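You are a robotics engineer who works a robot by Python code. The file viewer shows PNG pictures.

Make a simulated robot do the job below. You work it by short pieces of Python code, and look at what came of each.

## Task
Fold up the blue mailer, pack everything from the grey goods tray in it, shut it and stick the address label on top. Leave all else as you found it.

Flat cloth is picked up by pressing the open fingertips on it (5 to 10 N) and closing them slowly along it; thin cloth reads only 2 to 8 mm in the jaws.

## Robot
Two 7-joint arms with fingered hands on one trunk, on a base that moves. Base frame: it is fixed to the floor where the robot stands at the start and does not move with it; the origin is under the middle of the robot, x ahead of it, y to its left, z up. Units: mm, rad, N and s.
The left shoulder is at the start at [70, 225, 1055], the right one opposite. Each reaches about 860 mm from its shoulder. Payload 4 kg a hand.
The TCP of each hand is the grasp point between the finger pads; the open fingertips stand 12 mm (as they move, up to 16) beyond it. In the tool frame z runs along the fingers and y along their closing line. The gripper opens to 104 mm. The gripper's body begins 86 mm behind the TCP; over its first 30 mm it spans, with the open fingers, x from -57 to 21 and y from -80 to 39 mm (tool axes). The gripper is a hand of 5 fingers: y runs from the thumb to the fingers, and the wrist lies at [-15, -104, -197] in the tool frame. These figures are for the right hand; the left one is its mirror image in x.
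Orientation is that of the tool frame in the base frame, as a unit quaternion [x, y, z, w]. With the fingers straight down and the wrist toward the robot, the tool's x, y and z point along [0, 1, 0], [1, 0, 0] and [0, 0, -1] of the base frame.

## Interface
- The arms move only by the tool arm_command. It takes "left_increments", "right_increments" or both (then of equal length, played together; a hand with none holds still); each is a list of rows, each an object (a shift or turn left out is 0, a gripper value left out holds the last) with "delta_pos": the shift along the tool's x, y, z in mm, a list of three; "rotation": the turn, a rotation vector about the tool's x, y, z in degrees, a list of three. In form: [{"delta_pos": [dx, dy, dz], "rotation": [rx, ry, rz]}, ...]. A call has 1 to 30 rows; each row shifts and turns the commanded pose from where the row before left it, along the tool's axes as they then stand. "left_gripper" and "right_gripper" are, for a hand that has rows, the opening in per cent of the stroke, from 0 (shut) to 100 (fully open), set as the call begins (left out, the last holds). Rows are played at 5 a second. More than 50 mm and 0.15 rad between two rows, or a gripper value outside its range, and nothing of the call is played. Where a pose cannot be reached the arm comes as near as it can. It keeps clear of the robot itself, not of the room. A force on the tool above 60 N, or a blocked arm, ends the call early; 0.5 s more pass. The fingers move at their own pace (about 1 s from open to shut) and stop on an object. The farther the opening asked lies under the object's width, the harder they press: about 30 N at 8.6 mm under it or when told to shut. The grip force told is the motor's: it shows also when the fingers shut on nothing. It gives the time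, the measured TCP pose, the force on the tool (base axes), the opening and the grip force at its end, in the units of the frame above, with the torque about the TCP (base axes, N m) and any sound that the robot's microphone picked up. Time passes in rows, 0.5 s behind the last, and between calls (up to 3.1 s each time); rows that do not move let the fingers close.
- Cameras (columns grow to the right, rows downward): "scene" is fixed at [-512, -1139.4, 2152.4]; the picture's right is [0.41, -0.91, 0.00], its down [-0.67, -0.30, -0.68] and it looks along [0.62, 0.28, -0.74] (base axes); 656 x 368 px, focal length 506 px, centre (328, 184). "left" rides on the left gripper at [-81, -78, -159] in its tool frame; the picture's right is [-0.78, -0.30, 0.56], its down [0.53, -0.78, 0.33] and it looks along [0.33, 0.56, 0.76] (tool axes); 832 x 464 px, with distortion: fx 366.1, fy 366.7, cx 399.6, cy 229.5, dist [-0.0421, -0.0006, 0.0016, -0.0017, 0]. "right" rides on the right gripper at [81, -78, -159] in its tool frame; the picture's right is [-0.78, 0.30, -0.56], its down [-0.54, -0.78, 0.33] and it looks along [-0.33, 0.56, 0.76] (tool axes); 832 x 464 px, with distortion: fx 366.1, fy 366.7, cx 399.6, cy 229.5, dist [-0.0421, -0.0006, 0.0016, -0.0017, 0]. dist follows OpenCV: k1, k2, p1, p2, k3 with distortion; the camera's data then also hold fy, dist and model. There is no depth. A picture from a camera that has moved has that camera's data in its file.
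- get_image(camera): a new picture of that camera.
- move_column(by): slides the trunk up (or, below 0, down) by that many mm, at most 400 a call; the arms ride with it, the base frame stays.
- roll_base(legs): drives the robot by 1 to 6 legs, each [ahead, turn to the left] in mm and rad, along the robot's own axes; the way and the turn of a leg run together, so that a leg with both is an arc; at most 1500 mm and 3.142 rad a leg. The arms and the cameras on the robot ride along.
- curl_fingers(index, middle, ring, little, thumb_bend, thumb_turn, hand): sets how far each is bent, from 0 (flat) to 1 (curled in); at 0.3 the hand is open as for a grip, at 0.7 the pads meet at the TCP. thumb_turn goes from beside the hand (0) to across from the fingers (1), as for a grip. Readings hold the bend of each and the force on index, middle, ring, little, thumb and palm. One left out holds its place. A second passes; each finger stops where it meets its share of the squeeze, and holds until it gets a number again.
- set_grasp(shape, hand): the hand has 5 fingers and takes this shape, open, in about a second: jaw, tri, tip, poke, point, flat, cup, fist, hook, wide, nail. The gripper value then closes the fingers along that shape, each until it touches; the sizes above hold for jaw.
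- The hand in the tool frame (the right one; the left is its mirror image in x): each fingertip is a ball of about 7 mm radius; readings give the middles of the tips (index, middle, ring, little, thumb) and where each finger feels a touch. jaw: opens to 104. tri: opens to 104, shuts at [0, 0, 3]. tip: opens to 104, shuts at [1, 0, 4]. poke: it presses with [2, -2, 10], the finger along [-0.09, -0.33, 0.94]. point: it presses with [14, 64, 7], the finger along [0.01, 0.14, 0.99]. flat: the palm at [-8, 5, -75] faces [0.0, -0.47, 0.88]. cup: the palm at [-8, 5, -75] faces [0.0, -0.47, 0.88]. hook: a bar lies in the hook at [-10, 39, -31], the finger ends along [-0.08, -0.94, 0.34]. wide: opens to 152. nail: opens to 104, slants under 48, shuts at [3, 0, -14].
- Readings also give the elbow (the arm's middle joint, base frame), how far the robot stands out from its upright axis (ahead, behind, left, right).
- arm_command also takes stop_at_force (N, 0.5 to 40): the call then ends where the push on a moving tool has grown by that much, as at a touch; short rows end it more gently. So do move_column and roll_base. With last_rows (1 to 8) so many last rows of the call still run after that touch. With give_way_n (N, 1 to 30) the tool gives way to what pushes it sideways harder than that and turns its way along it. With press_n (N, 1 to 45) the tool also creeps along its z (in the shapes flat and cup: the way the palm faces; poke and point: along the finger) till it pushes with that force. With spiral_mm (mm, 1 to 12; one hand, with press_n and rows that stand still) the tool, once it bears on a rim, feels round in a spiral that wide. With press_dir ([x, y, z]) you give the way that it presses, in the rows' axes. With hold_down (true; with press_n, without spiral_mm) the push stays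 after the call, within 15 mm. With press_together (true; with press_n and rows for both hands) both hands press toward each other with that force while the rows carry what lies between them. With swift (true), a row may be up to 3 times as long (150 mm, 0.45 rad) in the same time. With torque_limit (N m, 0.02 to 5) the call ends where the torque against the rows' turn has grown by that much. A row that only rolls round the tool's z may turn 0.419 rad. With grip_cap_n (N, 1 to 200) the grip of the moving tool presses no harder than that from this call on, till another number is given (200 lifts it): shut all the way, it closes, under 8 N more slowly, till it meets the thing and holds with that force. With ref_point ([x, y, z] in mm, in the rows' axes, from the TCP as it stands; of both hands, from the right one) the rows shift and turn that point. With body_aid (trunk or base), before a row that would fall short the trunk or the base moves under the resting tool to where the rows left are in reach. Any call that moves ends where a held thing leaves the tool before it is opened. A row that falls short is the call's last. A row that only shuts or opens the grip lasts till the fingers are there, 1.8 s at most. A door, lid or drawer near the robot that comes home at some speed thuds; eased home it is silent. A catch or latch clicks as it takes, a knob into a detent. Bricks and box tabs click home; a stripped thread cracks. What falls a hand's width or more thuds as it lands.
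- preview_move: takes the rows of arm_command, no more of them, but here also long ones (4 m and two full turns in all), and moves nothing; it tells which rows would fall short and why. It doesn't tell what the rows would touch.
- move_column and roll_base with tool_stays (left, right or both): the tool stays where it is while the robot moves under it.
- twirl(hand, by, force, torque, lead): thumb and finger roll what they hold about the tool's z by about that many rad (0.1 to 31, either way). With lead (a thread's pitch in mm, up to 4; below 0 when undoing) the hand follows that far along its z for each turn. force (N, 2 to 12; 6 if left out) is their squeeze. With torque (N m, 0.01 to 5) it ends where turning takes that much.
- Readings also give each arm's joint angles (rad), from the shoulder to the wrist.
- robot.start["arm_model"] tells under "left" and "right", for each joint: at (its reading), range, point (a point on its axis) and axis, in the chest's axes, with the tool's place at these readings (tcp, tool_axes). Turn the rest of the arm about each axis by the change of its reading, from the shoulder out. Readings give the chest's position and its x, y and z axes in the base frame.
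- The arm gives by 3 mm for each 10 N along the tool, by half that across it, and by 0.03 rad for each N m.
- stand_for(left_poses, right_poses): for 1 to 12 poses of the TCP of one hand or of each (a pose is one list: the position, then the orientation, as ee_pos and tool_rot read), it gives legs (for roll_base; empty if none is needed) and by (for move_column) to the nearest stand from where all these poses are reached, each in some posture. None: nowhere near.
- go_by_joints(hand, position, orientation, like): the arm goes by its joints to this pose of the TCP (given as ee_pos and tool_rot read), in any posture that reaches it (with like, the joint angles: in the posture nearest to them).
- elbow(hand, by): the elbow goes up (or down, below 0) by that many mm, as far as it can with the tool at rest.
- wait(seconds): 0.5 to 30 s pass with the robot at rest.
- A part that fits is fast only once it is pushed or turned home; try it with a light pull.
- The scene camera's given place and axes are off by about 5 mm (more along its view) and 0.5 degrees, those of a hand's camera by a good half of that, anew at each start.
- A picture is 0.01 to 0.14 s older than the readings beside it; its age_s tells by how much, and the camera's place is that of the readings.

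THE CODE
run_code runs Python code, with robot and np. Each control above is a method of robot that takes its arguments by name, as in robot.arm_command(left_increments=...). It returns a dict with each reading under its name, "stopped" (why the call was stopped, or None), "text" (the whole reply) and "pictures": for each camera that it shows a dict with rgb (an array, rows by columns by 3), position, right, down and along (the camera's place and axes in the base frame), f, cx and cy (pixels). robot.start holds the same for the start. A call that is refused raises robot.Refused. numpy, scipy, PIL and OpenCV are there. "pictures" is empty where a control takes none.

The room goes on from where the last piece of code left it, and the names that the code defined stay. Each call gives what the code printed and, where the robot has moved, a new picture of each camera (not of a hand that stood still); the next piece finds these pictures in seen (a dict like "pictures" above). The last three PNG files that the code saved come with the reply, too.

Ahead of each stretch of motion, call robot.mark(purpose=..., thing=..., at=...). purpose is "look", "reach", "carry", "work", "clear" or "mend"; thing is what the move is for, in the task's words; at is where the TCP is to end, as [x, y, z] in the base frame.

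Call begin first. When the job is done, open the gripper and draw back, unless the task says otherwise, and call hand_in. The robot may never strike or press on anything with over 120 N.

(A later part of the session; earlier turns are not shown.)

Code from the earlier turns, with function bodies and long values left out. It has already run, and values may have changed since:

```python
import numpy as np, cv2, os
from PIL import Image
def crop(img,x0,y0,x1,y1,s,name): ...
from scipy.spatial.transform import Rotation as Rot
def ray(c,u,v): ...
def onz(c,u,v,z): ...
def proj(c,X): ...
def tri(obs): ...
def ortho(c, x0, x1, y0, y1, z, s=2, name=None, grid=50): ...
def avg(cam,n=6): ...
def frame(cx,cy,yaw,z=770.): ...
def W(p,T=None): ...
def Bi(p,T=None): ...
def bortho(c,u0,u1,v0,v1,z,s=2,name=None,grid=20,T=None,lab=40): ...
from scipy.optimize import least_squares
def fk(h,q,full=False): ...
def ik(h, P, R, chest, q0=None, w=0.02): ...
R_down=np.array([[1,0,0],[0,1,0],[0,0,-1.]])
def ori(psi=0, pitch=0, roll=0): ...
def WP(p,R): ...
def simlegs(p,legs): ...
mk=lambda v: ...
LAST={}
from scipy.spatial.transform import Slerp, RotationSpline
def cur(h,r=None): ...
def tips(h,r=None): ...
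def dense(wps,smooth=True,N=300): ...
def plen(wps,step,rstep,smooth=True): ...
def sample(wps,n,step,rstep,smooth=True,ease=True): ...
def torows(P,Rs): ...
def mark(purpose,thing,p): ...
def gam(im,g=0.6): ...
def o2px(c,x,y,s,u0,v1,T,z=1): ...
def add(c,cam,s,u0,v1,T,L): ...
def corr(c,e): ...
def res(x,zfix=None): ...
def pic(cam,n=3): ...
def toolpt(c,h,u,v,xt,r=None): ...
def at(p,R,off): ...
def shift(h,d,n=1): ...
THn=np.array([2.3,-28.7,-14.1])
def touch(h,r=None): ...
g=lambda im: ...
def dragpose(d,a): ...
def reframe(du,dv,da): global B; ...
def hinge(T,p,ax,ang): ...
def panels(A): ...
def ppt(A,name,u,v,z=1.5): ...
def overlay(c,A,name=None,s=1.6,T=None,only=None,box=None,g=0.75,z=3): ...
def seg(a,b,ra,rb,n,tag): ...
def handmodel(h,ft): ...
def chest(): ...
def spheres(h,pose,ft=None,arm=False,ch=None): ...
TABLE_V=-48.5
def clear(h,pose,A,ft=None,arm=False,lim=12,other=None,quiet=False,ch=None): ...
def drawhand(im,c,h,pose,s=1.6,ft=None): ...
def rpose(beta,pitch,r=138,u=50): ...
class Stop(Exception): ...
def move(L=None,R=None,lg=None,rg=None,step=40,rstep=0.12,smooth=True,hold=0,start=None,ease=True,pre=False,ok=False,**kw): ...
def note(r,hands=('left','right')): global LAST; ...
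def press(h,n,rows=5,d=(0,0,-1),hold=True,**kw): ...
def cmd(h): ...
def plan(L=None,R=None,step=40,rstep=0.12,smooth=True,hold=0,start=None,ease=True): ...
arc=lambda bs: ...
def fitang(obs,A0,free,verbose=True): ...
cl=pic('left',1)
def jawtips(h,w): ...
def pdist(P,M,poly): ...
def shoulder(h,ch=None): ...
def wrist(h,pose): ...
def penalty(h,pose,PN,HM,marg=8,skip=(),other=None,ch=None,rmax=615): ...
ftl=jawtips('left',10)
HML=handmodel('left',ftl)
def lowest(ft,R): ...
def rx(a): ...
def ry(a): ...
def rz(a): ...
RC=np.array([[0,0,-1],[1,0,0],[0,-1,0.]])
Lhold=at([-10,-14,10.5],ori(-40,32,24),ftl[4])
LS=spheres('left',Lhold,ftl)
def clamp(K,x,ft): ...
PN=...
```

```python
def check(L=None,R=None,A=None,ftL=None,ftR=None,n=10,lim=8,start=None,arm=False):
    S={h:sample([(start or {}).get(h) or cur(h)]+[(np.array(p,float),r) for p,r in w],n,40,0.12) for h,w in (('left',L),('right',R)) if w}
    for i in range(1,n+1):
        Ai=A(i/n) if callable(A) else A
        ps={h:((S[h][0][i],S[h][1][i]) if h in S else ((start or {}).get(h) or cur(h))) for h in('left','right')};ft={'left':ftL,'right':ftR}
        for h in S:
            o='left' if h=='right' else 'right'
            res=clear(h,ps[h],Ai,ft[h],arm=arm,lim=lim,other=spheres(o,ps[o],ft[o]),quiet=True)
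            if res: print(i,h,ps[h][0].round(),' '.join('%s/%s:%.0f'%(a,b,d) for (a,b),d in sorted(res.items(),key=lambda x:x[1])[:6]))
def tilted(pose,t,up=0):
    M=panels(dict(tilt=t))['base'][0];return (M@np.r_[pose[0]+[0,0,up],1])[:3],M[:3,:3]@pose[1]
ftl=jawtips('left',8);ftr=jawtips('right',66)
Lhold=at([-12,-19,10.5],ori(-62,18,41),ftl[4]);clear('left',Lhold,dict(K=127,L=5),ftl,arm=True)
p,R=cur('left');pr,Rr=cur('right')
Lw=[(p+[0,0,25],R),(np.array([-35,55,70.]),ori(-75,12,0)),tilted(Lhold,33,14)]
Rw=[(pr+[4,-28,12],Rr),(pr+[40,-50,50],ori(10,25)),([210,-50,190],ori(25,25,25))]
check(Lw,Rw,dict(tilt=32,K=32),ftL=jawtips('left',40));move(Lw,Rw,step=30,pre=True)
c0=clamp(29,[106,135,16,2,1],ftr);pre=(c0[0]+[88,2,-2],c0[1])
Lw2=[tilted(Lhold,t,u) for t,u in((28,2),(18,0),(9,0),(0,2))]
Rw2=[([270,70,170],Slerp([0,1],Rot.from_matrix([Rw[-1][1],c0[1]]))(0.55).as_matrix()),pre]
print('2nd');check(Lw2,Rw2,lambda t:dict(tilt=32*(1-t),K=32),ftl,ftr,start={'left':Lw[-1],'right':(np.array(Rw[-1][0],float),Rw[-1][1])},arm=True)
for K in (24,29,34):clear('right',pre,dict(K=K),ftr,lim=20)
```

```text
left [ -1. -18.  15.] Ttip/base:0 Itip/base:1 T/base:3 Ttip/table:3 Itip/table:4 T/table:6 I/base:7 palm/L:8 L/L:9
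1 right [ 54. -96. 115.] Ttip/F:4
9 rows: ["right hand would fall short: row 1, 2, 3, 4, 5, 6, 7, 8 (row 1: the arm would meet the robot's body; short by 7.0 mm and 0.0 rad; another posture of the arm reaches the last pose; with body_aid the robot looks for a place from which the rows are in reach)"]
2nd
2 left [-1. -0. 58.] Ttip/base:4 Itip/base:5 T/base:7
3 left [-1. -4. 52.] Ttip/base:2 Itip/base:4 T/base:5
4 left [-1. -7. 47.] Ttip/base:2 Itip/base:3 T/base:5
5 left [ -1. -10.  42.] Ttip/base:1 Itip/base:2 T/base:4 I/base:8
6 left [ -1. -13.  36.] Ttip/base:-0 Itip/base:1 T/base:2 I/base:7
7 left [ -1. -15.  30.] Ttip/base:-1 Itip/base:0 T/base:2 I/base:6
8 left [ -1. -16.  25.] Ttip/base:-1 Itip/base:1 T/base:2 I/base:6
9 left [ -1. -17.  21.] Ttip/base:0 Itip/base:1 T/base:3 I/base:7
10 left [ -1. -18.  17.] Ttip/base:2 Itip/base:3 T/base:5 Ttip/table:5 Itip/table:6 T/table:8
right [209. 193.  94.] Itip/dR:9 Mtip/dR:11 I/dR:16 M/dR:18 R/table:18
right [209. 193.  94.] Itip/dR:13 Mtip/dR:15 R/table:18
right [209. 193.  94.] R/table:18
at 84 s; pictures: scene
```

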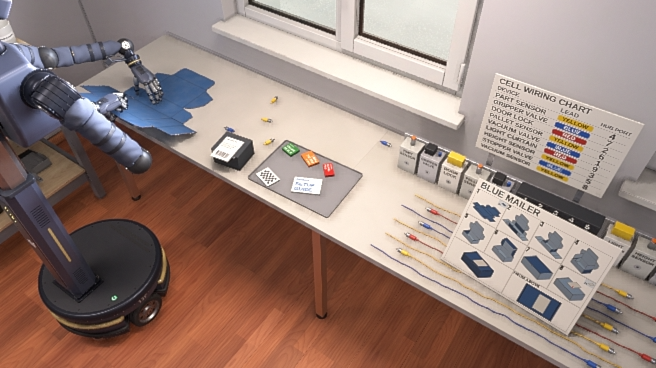

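```python
tt=tips('right')[4];print(tt)
Rw=[at(tt+[6,-25,4],ori(0,12),THn),at(tt+[35,-28,40],ori(3,-3),THn),([150,-20,180],ori(12,5,15)),([230,10,185],ori(30,20,32))]
check(Lw,Rw,dict(tilt=32,K=32),ftL=jawtips('left',40),n=14);move(Lw,Rw,step=30,pre=True)
print(Rot.from_matrix(c0[1]@R_down.T).as_euler('ZYX',degrees=True))
```

```text
[  51.07685341 -108.67886488  108.01346327]
1 right [ 53. -86. 106.] Ttip/F:4
2 right [ 55. -95. 105.] Ttip/F:7
13 rows: ['every row is in reach']
[ -87.69091143   29.97985077 -104.84569014]
at 87 s; pictures: scene
```

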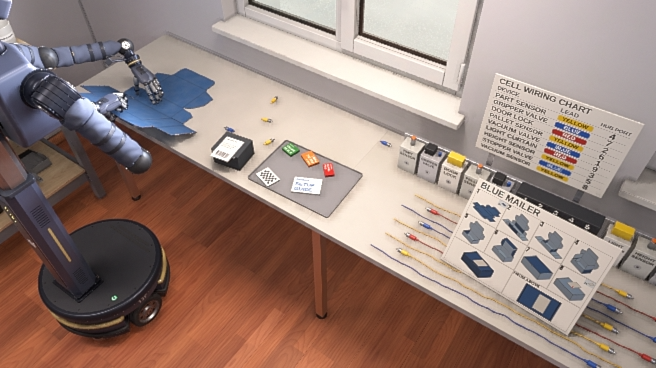

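```python
def sl(a,b,t): return Slerp([0,1],Rot.from_matrix([a,b]))(t).as_matrix()
Ra=ori(3,-3);print(np.degrees(Rot.from_matrix(Ra.T@c0[1]).magnitude()))
Rw=[at(tt+[6,-25,4],ori(0,12),THn),at(tt+[35,-28,40],Ra,THn),([150,-10,175],sl(Ra,c0[1],0.25)),([225,70,160],sl(Ra,c0[1],0.55))]
Rw2=[([235,150,115],sl(Ra,c0[1],0.88)),pre]
KS=[(29,[106,135,16,2,1]),(45,[106,112,16,2,1]),(60,[106,95,18,5,2]),(75,[106,72,21,6,3]),(90,[105,64,22,7,3]),(105,[105,64,22,8,3]),(116,[105,64,22,9,1]),(124,[105,64,22,10,0])]
Rw3=[clamp(K,x,ftr) for K,x in KS]
def previewlong(h,wps,start=None):
    P=np.array([(start or cur(h))[0]]+[w[0] for w in wps],float);Rs=np.array([(start or cur(h))[1]]+[w[1] for w in wps])
    t=robot.preview_move(**{h+'_increments':torows(P,Rs)})['text'].split('\n');print([l for l in t if 'fingertips at' not in l])
previewlong('right',Rw+Rw2+Rw3)
previewlong('left',Lw+Lw2)
check(Lw,Rw,dict(tilt=32,K=32),ftL=jawtips('left',40),n=14)
print('2nd');check(Lw2,Rw2,lambda t:dict(tilt=32*(1-t),K=32),ftl,ftr,start={'left':Lw[-1],'right':(np.array(Rw[-1][0],float),Rw[-1][1])},lim=3)
q=LAST['right_joint angles']
for w in Rw+Rw2+Rw3:
    q,e1,e2,pts=ik('right',*WP(*w),chest(),q);print(q.round(2),round(e1),Bi(pts[3]).round())
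```

```text
110.38832650819381
['every row is in reach']
['every row is in reach']
1 right [ 53. -87. 106.] Ttip/F:5
2nd
3 left [-1. -4. 52.] Ttip/base:2
4 left [-1. -7. 47.] Ttip/base:2 Itip/base:3
5 left [ -1. -10.  42.] Ttip/base:1 Itip/base:2
6 left [ -1. -13.  36.] Ttip/base:-0 Itip/base:1 T/base:2
7 left [ -1. -15.  30.] Ttip/base:-1 Itip/base:0 T/base:2
8 left [ -1. -16.  25.] Ttip/base:-1 Itip/base:1 T/base:2
9 left [ -1. -17.  21.] Ttip/base:0 Itip/base:1 T/base:3
10 left [ -1. -18.  17.] Ttip/base:2
[-0.22  0.07 -0.9   2.33 -0.75 -1.49  0.68] 0 [ 279. -427.  129.]
[-0.13 -0.07 -0.7   2.43 -0.48 -1.83  0.37] 0 [ 235. -393.  126.]
[ 0.66  0.77 -0.79  2.22  0.89 -1.54  1.31] 0 [ 487. -201.  268.]
[ 0.72  0.96 -0.82  1.68  1.6  -1.13  1.02] 0 [ 529. -220.  311.]
[ 0.67  0.56 -0.5   0.91  1.83 -1.38  0.8 ] 0 [ 435. -174.  242.]
[ 0.89  0.29 -0.22  0.28  1.62 -1.5   0.62] 0 [ 357. -107.  268.]
[ 0.74  0.25 -0.39  0.62  1.75 -1.31  0.82] 0 [ 340. -134.  229.]
[ 0.49  0.34 -0.34  1.05  1.77 -1.18  0.72] 0 [ 369. -199.  186.]
[ 0.38  0.35 -0.29  1.19  1.79 -1.17  0.46] 0 [ 376. -232.  171.]
[ 0.29  0.33 -0.24  1.21  1.84 -1.19  0.1 ] 0 [ 371. -257.  159.]
[ 0.22  0.32 -0.2   1.25  1.87 -1.2  -0.2 ] 0 [ 367. -277.  151.]
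[ 0.15  0.3  -0.15  1.29  1.9  -1.2  -0.49] 0 [ 362. -298.  144.]
[ 0.11  0.28 -0.13  1.32  1.92 -1.2  -0.68] 0 [ 359. -312.  140.]
[ 0.08  0.27 -0.12  1.32  1.94 -1.21 -0.83] 0 [ 355. -321.  138.]
at 89 s; pictures: scene
```

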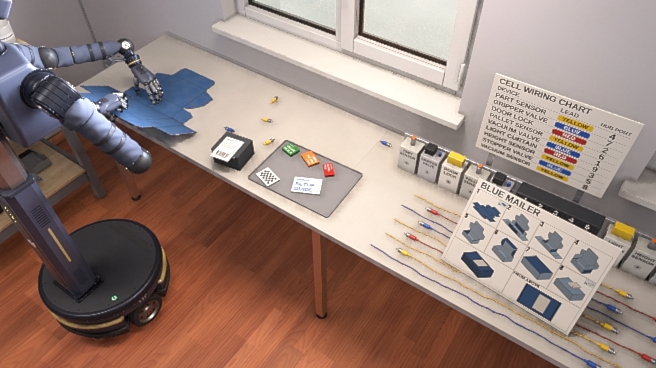

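```python
def obst(h,pose,ft=None,arm=True):
    P,r,tg=spheres(h,pose,ft,arm);X=W(P);out={}
    for n,lo,hi in (('disp',[545,-290,780],[705,-150,850]),('plug',[740,-150,780],[780,-80,797])):
        d=np.linalg.norm(np.maximum(0,np.maximum(np.array(lo)-X,X-np.array(hi))),axis=1)-r;out[n]=(tg[np.argmin(d)],round(d.min()))
    return out
for w in (Rw2[0],pre,Rw3[0],Rw3[3],Rw3[-1]): print(wrist('right',w).round(),obst('right',w,ftr))
mark('reach','base of the mailer',Lw[-1][0])
r=move(Lw,Rw,lg=5,step=32)
r=note(robot.set_grasp(shape='jaw',hand='right'))
print(r['left_fingertips'],tips('left').round(1))
cl=pic('left',1);overlay(cl,dict(tilt=32,K=32,F=0),'a.png');cr=pic('right',1);overlay(cr,dict(tilt=32,K=32,F=0),'b.png');
```

```text
[446. 132. 186.] {'disp': ('wrist', 52), 'plug': ('palm', 45)}
[427. 163. 130.] {'disp': ('wrist', 22), 'plug': ('palm', 33)}
[339. 161. 132.] {'disp': ('wrist', 59), 'plug': ('wrist', 63)}
[345.  48. 102.] {'disp': ('wrist', 44), 'plug': ('wrist', 75)}
[343. -21.  59.] {'disp': ('forearm', 43), 'plug': ('wrist', 116)}
t 93.5 stopped: None
   left box [-3.5 12.2 68.6] F [-0.7  0.6  0.4] w 7.0 ff [0.1, 0.0, 0.0, 0.0, 0.0, 0.0]
   right box [226.4  71.1 158.7] F [-1.   1.4  0.2] w 42.1 ff [0.0, 0.0, 0.0, 0.0, 0.0, 0.0]
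t 94.4 stopped: None
   left box [-3.7 12.2 68.5] F [ 0.2  0.5 -0.5] w 7.0 ff [0.1, 0.0, 0.0, 0.0, 0.0, 0.0]
   right box [225.9  69.8 159.5] F [-0.1 -0.  -0.2] w 95.9 ff [0.1, 0.0, 0.0, 0.0, 0.0, 0.0]
[[-5.8, 10.5, 3.6], [10.9, 11.3, 4.0], [26.7, 11.4, 1.3], [43.0, 12.7, -12.8], [0.7, -11.4, 2.4]] [[  8.1  11.3  64.3]
 [  3.   27.   67. ]
 [ -2.5  41.   72.6]
 [ -6.6  53.8  89.5]
 [-14.6   9.3  65.8]]
at 95 s; pictures: scene, right, left, a.png, b.png
```

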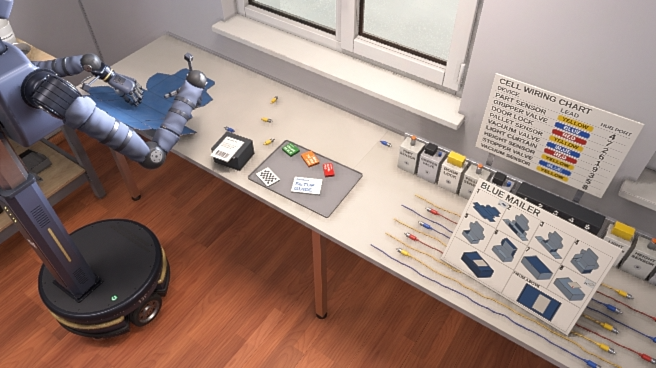

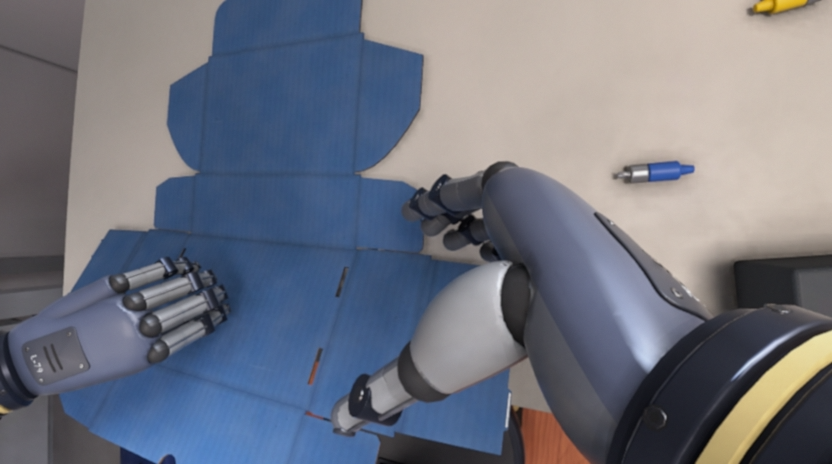

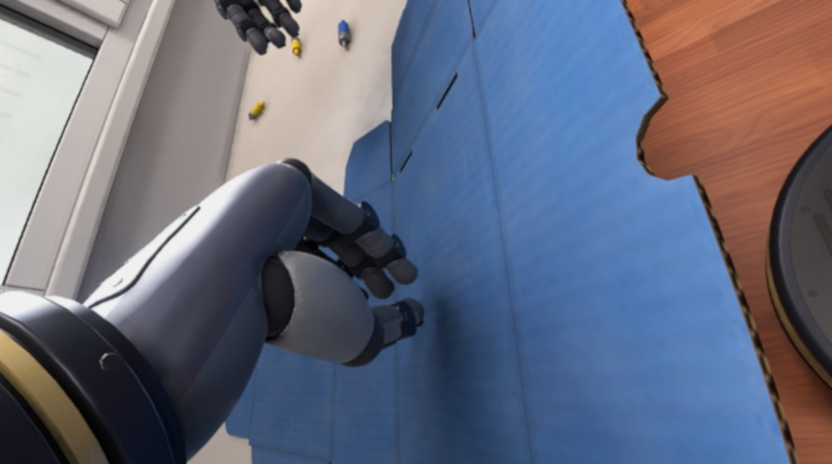

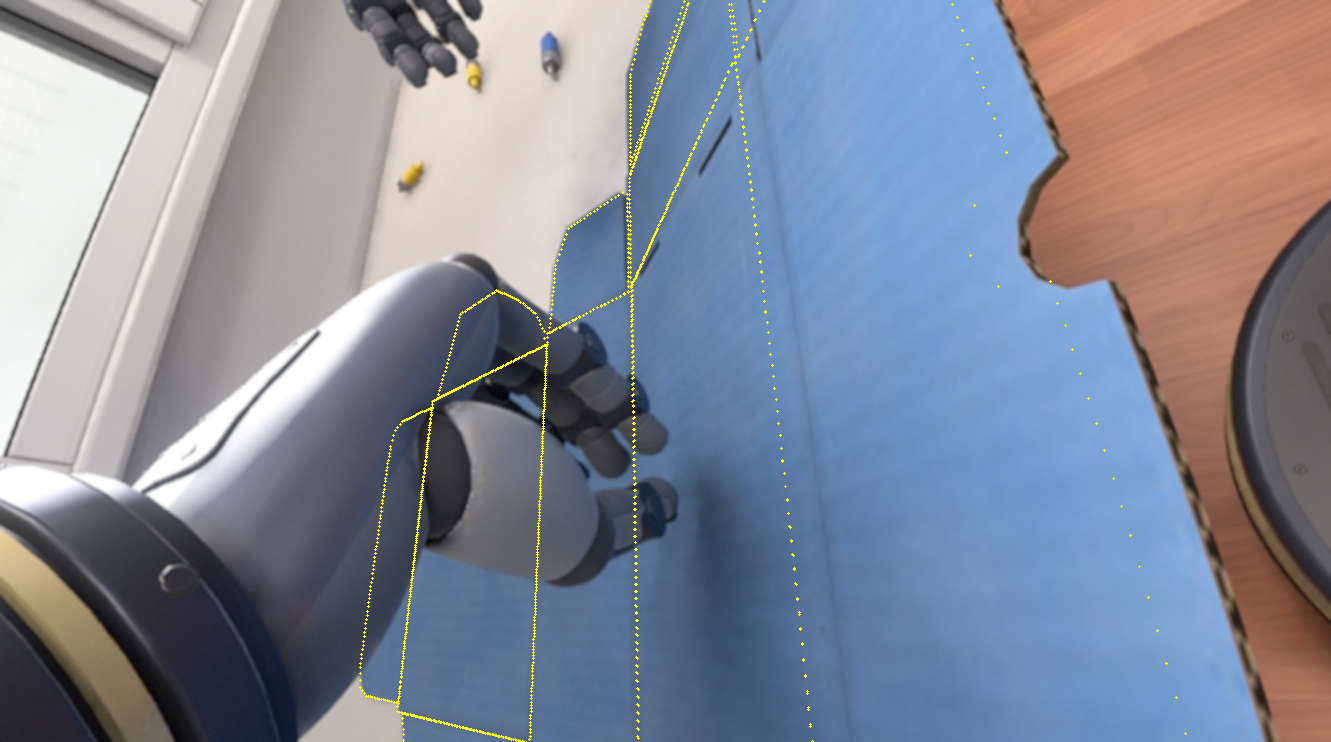

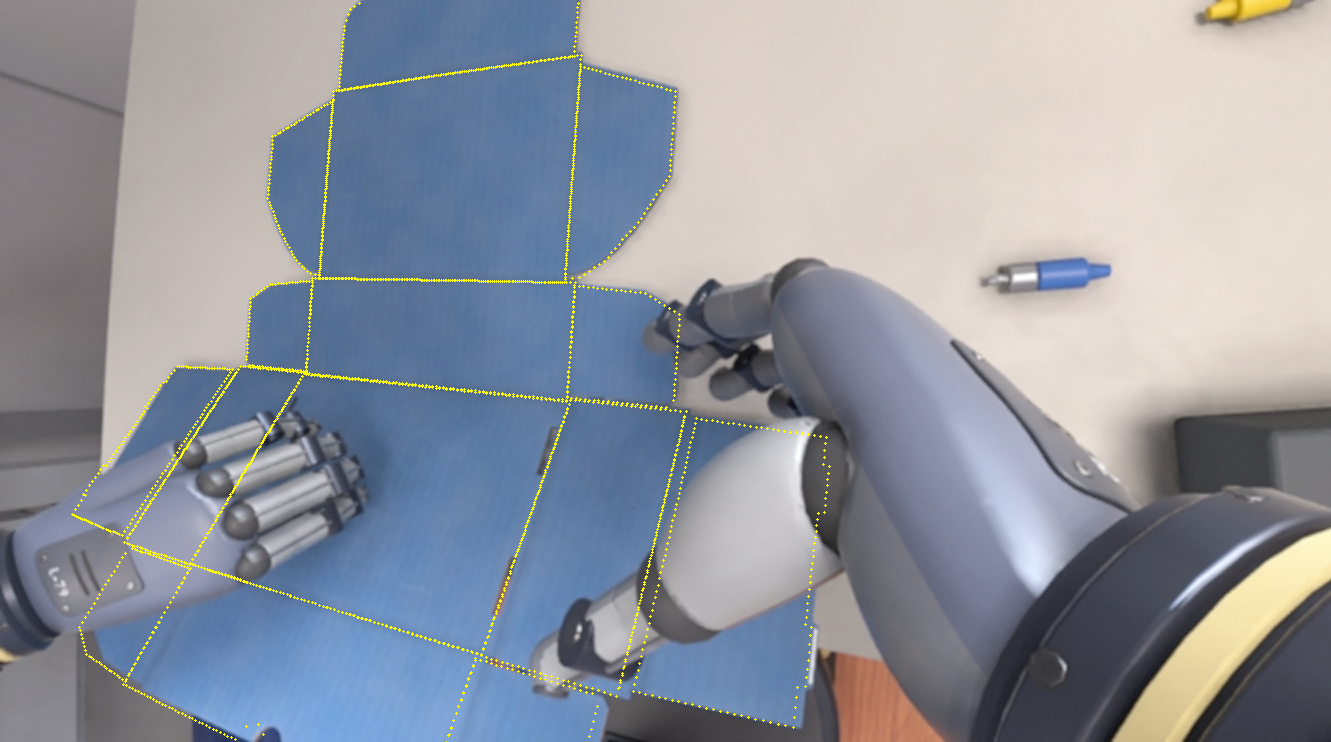

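```python
mark('work','base of the mailer',Lhold[0])
Lw2=[tilted(Lhold,t,u) for t,u in((27,3),(18,1),(9,1),(0,4))]
pre=(c0[0]+[88,2,0],c0[1]);Rw2=[([240,150,120],sl(Ra,c0[1],0.88)),pre]
r=move(Lw2,Rw2,rg=63,step=14)
r=press('left',20,6)
print(tips('left').round(1),tips('right').round(1))
cl=pic('left',1);overlay(cl,dict(K=28,L=-3),'a.png');cr=pic('right',1);overlay(cr,dict(K=28,L=-3),'b.png');
```

```text
t 97.3 stopped: None
   left box [ -1.6 -17.3  18.7] F [ 1.2  0.3 -0.4] w 7.0 ff [0.0, 0.0, 0.1, 0.1, 0.1, 0.0]
   right box [207.8 193.1  96.2] F [-1.1 -0.7 -0.4] w 65.1 ff [0.0, 0.0, 0.0, 0.0, 0.0, 0.0]
t 99.0 stopped: None
   left box [  1.3 -16.7  15.4] F [-2.8 -0.9 20.3] w 9.2 ff [9.2, 0.0, 0.1, 0.1, 11.6, 0.0]
   right box [206.9 190.9  98. ] F [ 0.5 -0.5 -0.2] w 65.1 ff [0.1, 0.0, 0.0, 0.0, 0.1, 0.1]
I at [ 15.1 -12.7   4. ] off [ 1.5  3.4 -7.9]
T at [-11.8 -12.8   2.7] off [ -1.7   4.2 -10.2]
[[ 13.6 -16.1  11.9]
 [  7.9  -3.8  22.6]
 [  2.5   4.6  35. ]
 [ -1.8   5.6  56.2]
 [-10.2 -17.   12.9]] [[192.2 214.1  69.3]
 [192.4 199.9  60.2]
 [196.8 186.8  51. ]
 [208.6 175.4  38.9]
 [215.5 170.9 133.2]]
at 99 s; pictures: scene, right, left, a.png, b.png
```

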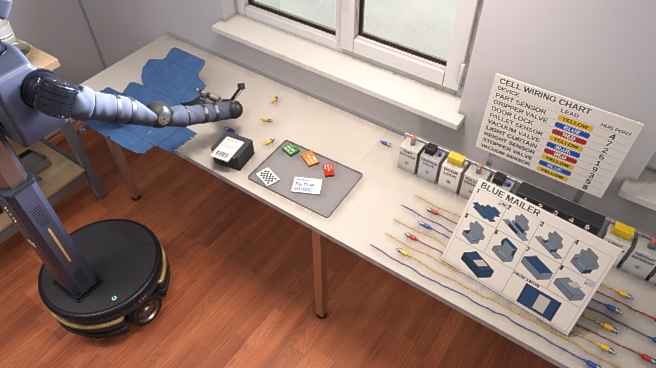

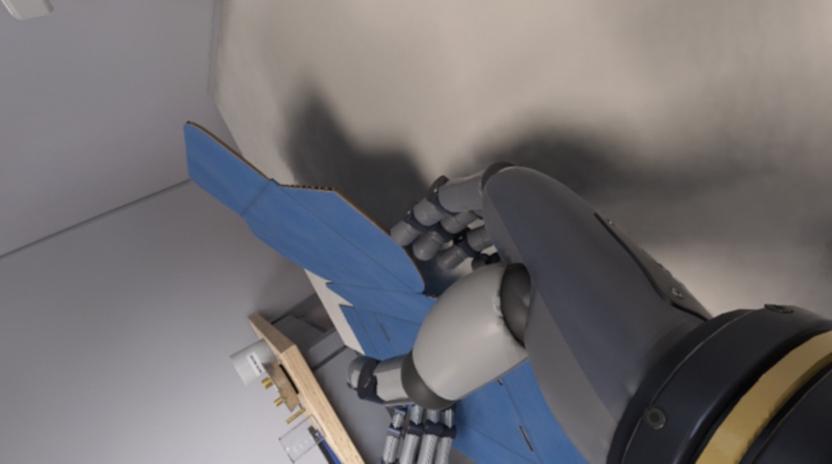

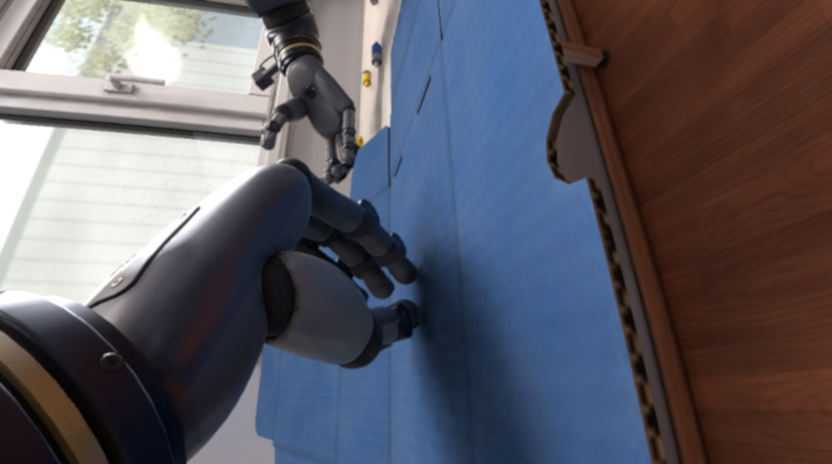

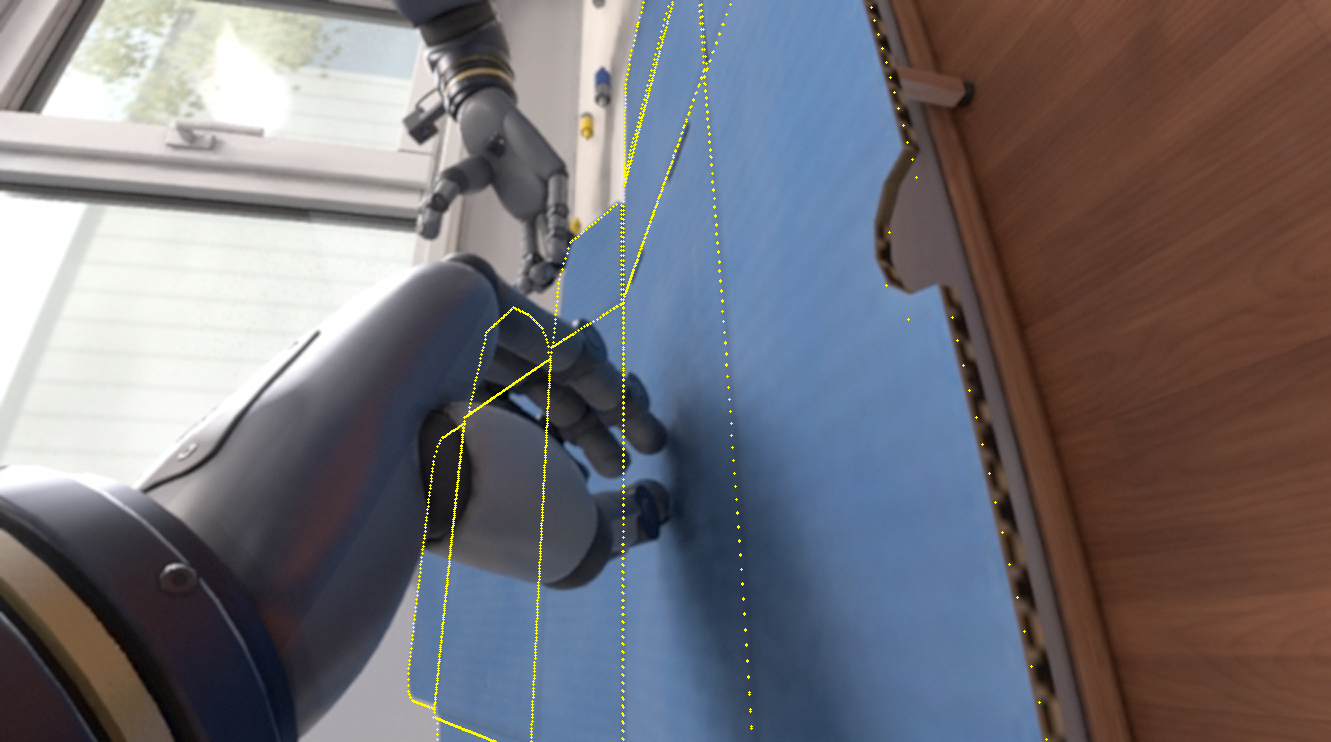

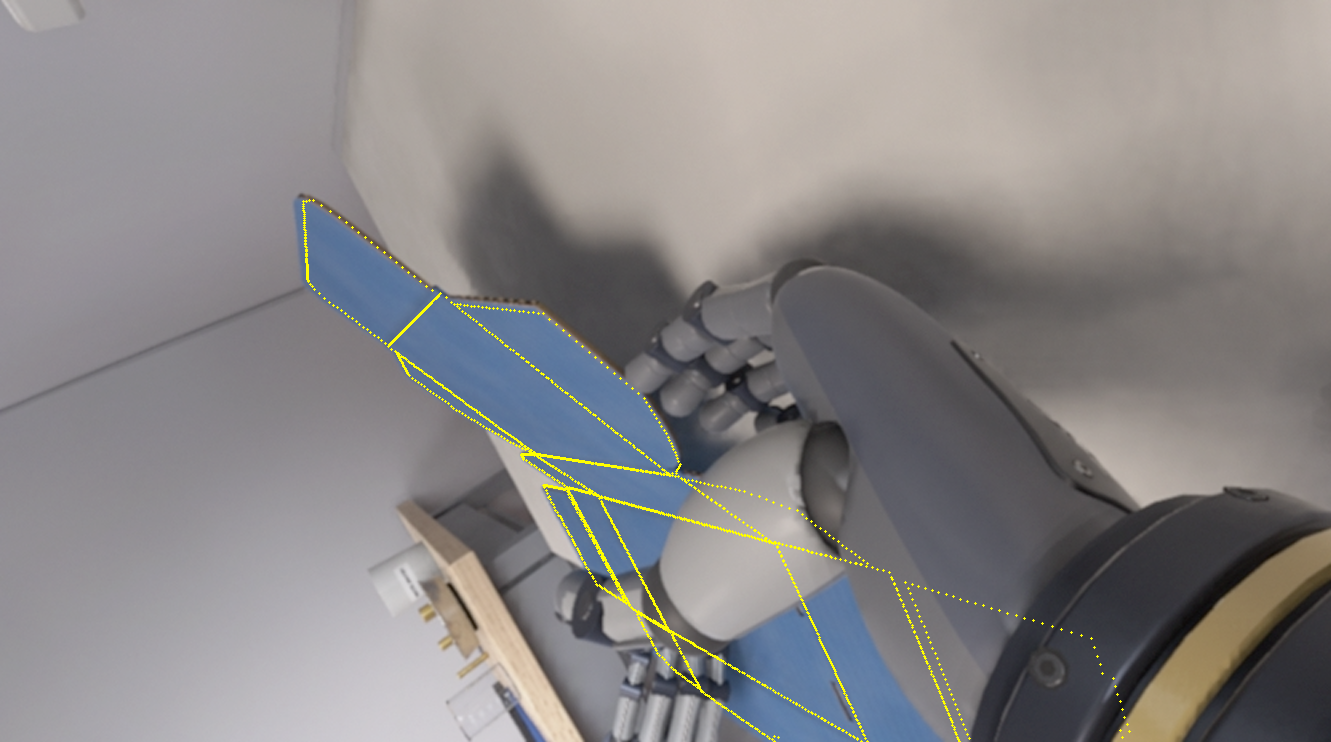

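```python
im=cv2.resize(gam(cl['rgb']),None,fx=5,fy=5,interpolation=cv2.INTER_CUBIC);drawhand(im,cl,'right',cur('right'),5);Image.fromarray(im[0:1050,1150:1950]).save('a.png')
ftr=np.array(LAST['right_fingertips']);print(ftr)
for x in ([106,135,16,2,1],[106,145,12,2,1],[106,145,8,2,1]):
    for K in (25,):
        c1=clamp(K,x,ftr)
        for du in (80,60,40,20,0): clear('right',(c1[0]+[du,0,0],c1[1]),dict(K=28,L=-3),lim=12)
```

```text
[[  6.3  39.    3.8]
 [-10.6  39.9   4. ]
 [-26.7  40.2   0. ]
 [-43.   41.7 -12.1]
 [  0.  -41.3   2.9]]
right [200. 197.  88.] Itip/dR:8 Mtip/dR:10
right [180. 197.  88.] Itip/dR:4 Mtip/dR:5 Rtip/dR:9 I/dR:10
right [160. 197.  88.] Itip/dR:4 Mtip/dR:5 Rtip/dR:7 I/dR:10
right [140. 197.  88.] Itip/dR:4 Mtip/dR:5 Rtip/dR:7 I/dR:10
right [120. 197.  88.] Itip/L:4 Itip/dR:5 Mtip/L:5 Mtip/dR:6 Rtip/dR:7 Rtip/L:7 I/dR:10 I/L:10 palm/dR:11
right [198. 205.  93.] Itip/dR:8 Mtip/dR:9
right [178. 205.  93.] Itip/dR:4 Mtip/dR:5 Rtip/dR:7 I/dR:9
right [158. 205.  93.] Itip/dR:4 Mtip/dR:5 Rtip/dR:7 I/dR:9 Ltip/dR:12
right [138. 205.  93.] Itip/dR:4 Mtip/dR:5 Rtip/dR:7 I/dR:9 L/dR:10 Ltip/dR:11
right [118. 205.  93.] Itip/L:4 Itip/dR:5 Mtip/L:5 Mtip/dR:6 Rtip/dR:7 Rtip/L:7 palm/dR:7 I/dR:8 L/dR:9
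right [195. 205.  94.] Itip/dR:8 Mtip/dR:9
right [175. 205.  94.] Itip/dR:4 Mtip/dR:5 Rtip/dR:7 I/dR:9 M/dR:12
right [155. 205.  94.] Itip/dR:4 Mtip/dR:5 Rtip/dR:7 I/dR:9 Ltip/dR:11 R/dR:11 M/dR:12
right [135. 205.  94.] Itip/dR:4 Mtip/dR:5 Rtip/dR:7 L/dR:8 I/dR:9 Ltip/dR:10 R/dR:11 M/dR:12
right [115. 205.  94.] I/dR:3 Itip/L:4 M/dR:4 palm/dR:5 Itip/dR:5 L/dR:5 Mtip/L:5 Mtip/dR:6 Rtip/dR:7
at 99 s; pictures: a.png
```

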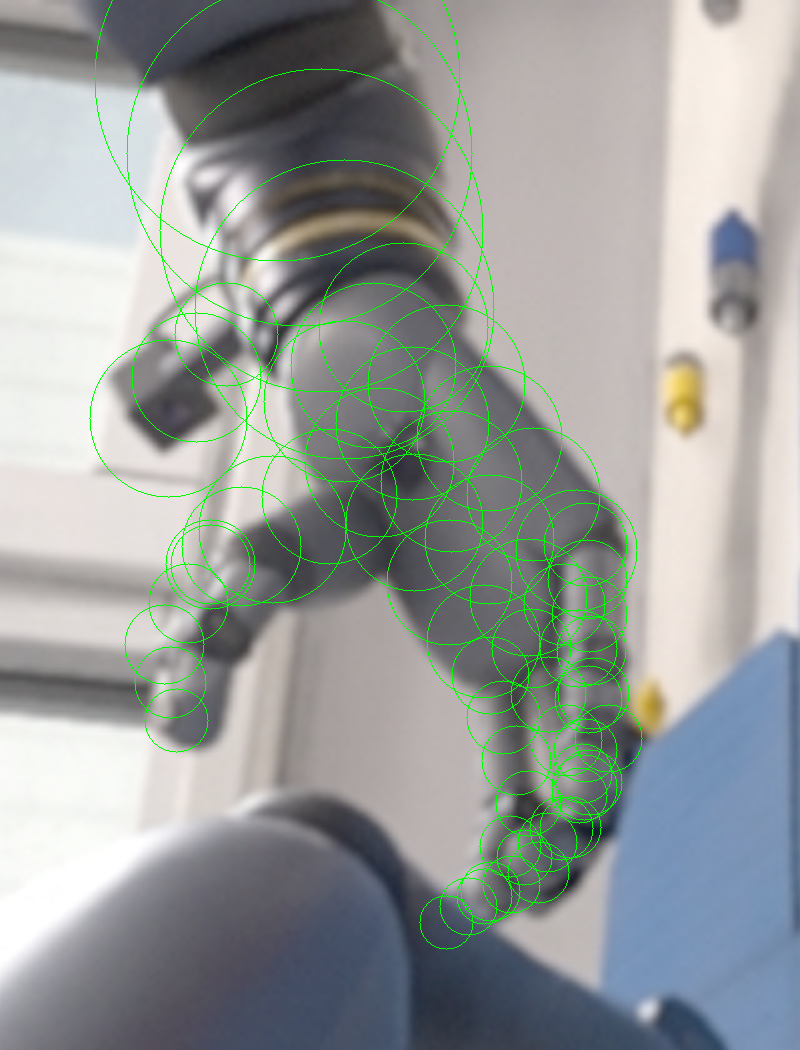

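```python
c1=clamp(25,[106,135,16,2,1],ftr)
mark('reach','back wall of the mailer',c1[0])
r=move(R=[(c1[0]+[78,0,0],c1[1]),c1],step=20);touch('right')
KS=[(33,[106,130,16,2,1]),(45,[106,112,17,2,1]),(60,[106,95,19,5,2]),(75,[106,72,22,6,3]),(90,[105,62,23,7,3]),(100,[105,60,23,8,3])]
Rw3=[clamp(K,x,ftr) for K,x in KS]
mark('work','back wall of the mailer',Rw3[-1][0])
r=move(R=Rw3,step=16,rstep=0.08,hold=1);touch('right');touch('left')
cl=pic('left',1);overlay(cl,dict(K=100,L=0),'a.png');cr=pic('right',1);overlay(cr,dict(K=100,L=0),'b.png');
```

```text
t 100.5 stopped: None
   left box [  1.  -16.5  15.6] F [-1.8 -0.9 19. ] w 8.5 ff [5.2, 0.0, 0.0, 0.1, 14.1, 0.0]
   right box [200.3 194.8  91.4] F [ 0.4 -0.1  0. ] w 65.1 ff [0.1, 0.0, 0.0, 0.0, 0.0, 0.1]
   > right hand out of reach, approached as far as the arm can: row 1 (row 1: the arm is stretched; short by 6.0 mm and 0.035 rad)
no touch
t 105.4 stopped: None
   left box [  2.  -17.5  14.9] F [-0.9 -0.6 19.1] w 8.6 ff [1.4, 0.1, 0.0, 0.0, 18.0, 0.0]
   right box [123.6  40.6  67.4] F [0.9 3.  1.7] w 65.2 ff [2.0, 0.4, 0.0, 0.1, 0.0, 0.0]
I at [103.5  69.1  78.1] off [-0.7 -4.3 -0.6]
M at [105.5  71.2  59.7] off [-0.5 -6.7 -2.7]
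I at [ 15.9 -13.2   2.8] off [ 2.1  2.6 -7.8]
T at [-12.3 -13.2   2.2] off [ -1.9   4.7 -10.5]
at 105 s; pictures: scene, right, a.png, b.png
```

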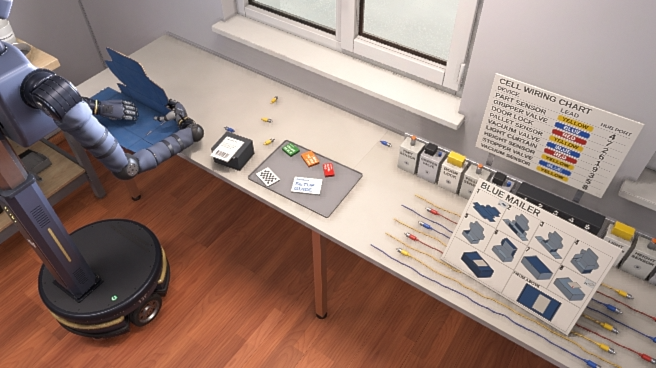

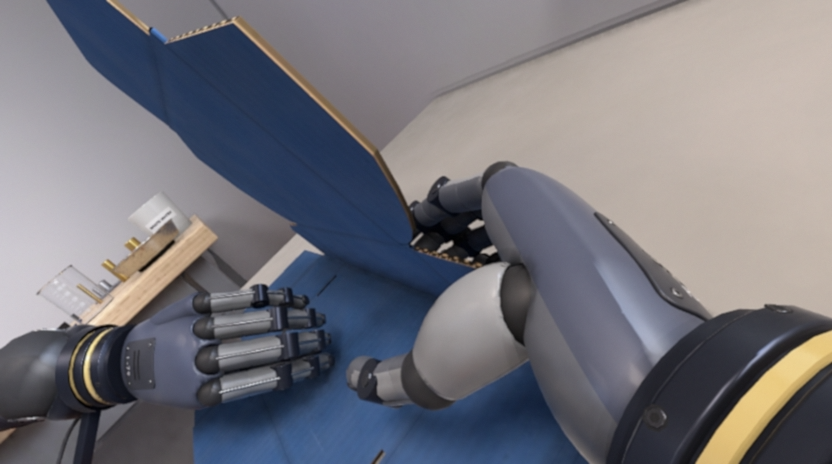

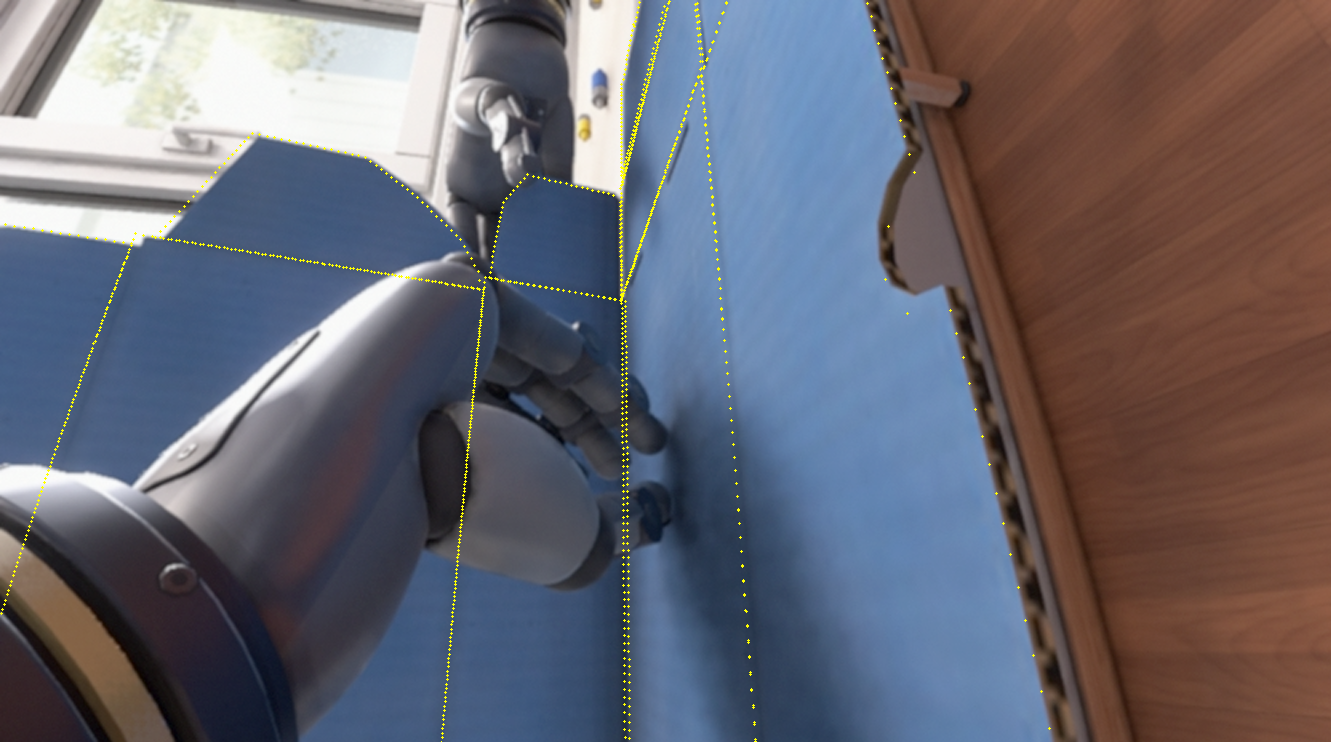

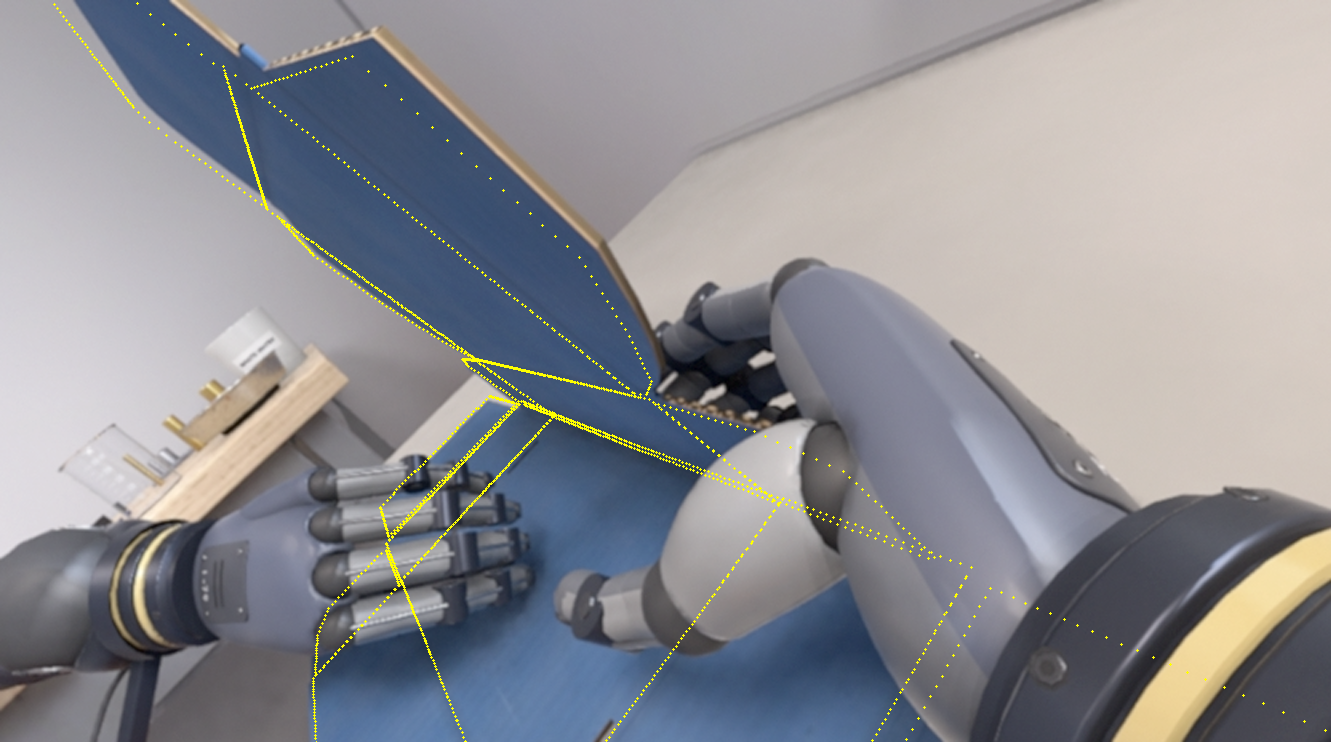

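```python
def move(L=None,R=None,lg=None,rg=None,step=40,rstep=0.12,smooth=True,hold=0,start=None,ease=True,pre=False,ok=False,**kw):
    a=plan(L,R,step,rstep,smooth,hold,start,ease);n=len(list(a.values())[0])
    if pre:
        t=robot.preview_move(**{h:v[:30] for h,v in a.items()})['text'].split('\n');t=[l for l in t if 'fingertips at' not in l]
        print(n,'rows:',t);return 'every row is in reach' in t[0]
    for k in range(0,n,30):
        b={h:v[k:k+30] for h,v in a.items()}
        if k==0:
            if lg is not None: b['left_gripper']=lg
            if rg is not None: b['right_gripper']=rg
        r=note(robot.arm_command(**b,**kw))
        if r['stopped'] or 'out of reach' in r['text']:
            if ok: break
            raise Stop(r['stopped'] or 'out of reach')
    return r
clear('left',cur('left'),dict(K=124,L=3),arm=True)
Rw3=[clamp(K,x,ftr) for K,x in [(108,[105,58,23,8,2]),(116,[105,57,23,9,1]),(124,[105,57,23,10,0])]]
clear('right',Rw3[-1],dict(K=124,L=3),arm=True,other=spheres('left',cur('left')))
assert move(R=Rw3,step=10,rstep=0.08,pre=True)
r=move(R=Rw3,step=10,rstep=0.08,hold=2);touch('right');touch('left')
cl=pic('left',1);overlay(cl,dict(K=123,L=2),'a.png')
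r=move(R=[clamp(K,x,ftr) for K,x in [(110,[105,57,23,9,1]),(97,[105,57,23,8,3]),(82,[108,57,23,8,3])]],step=14,rstep=0.1,hold=2);touch('right')
cl=pic('left',1);overlay(cl,dict(K=90),'b.png');cr=pic('right',1);overlay(cr,dict(K=90,L=0),'c.png');
```

```text
left [  2. -18.  15.] Itip/base:1 Ttip/base:2 Itip/table:4 T/base:4 Ttip/table:5 I/base:6 T/table:7 I/table:9
right [122.  16.  46.] Itip/K:1 Itip/L:1 Mtip/K:1 Rtip/K:3 Itip/dR:4 Rtip/eKR:5 wrist/table:5 Mtip/eKR:7 I/K:7
5 rows: ['every row is in reach']
t 107.3 stopped: None
   left box [  2.2 -18.   14.7] F [-1.1 -1.2 18.5] w 8.0 ff [4.1, 0.0, 0.1, 0.1, 14.7, 0.0]
   right box [122.9  15.9  46.6] F [0.7 1.8 2.2] w 66.7 ff [1.7, 0.9, 0.1, 0.0, 0.0, 0.0]
I at [103.1  39.5  65.7] off [ 0.4 -3.1 -2.1]
M at [106.1  48.   51.1] off [ 0.  -4.9 -3.7]
I at [ 15.3 -11.9   2.9] off [ 1.7  5.1 -7.7]
T at [-11.6 -14.1   1.6] off [-1.4  2.9 -9.2]
t 109.5 stopped: None
   left box [  0.7 -17.2  15.4] F [-1.3 -1.2 19.3] w 7.9 ff [1.4, 0.0, 0.0, 0.0, 18.2, 0.0]
   right box [124.6  61.6  72.9] F [0.3 0.4 0.3] w 64.9 ff [0.8, 0.5, 0.0, 0.1, 0.1, 0.1]
I at [105.1  91.   73.8] off [ 0.1 -5.2  1.6]
M at [107.5  88.2  57. ] off [ 0.5 -7.2  0.4]
at 109 s; pictures: scene, right, a.png, b.png, c.png
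```

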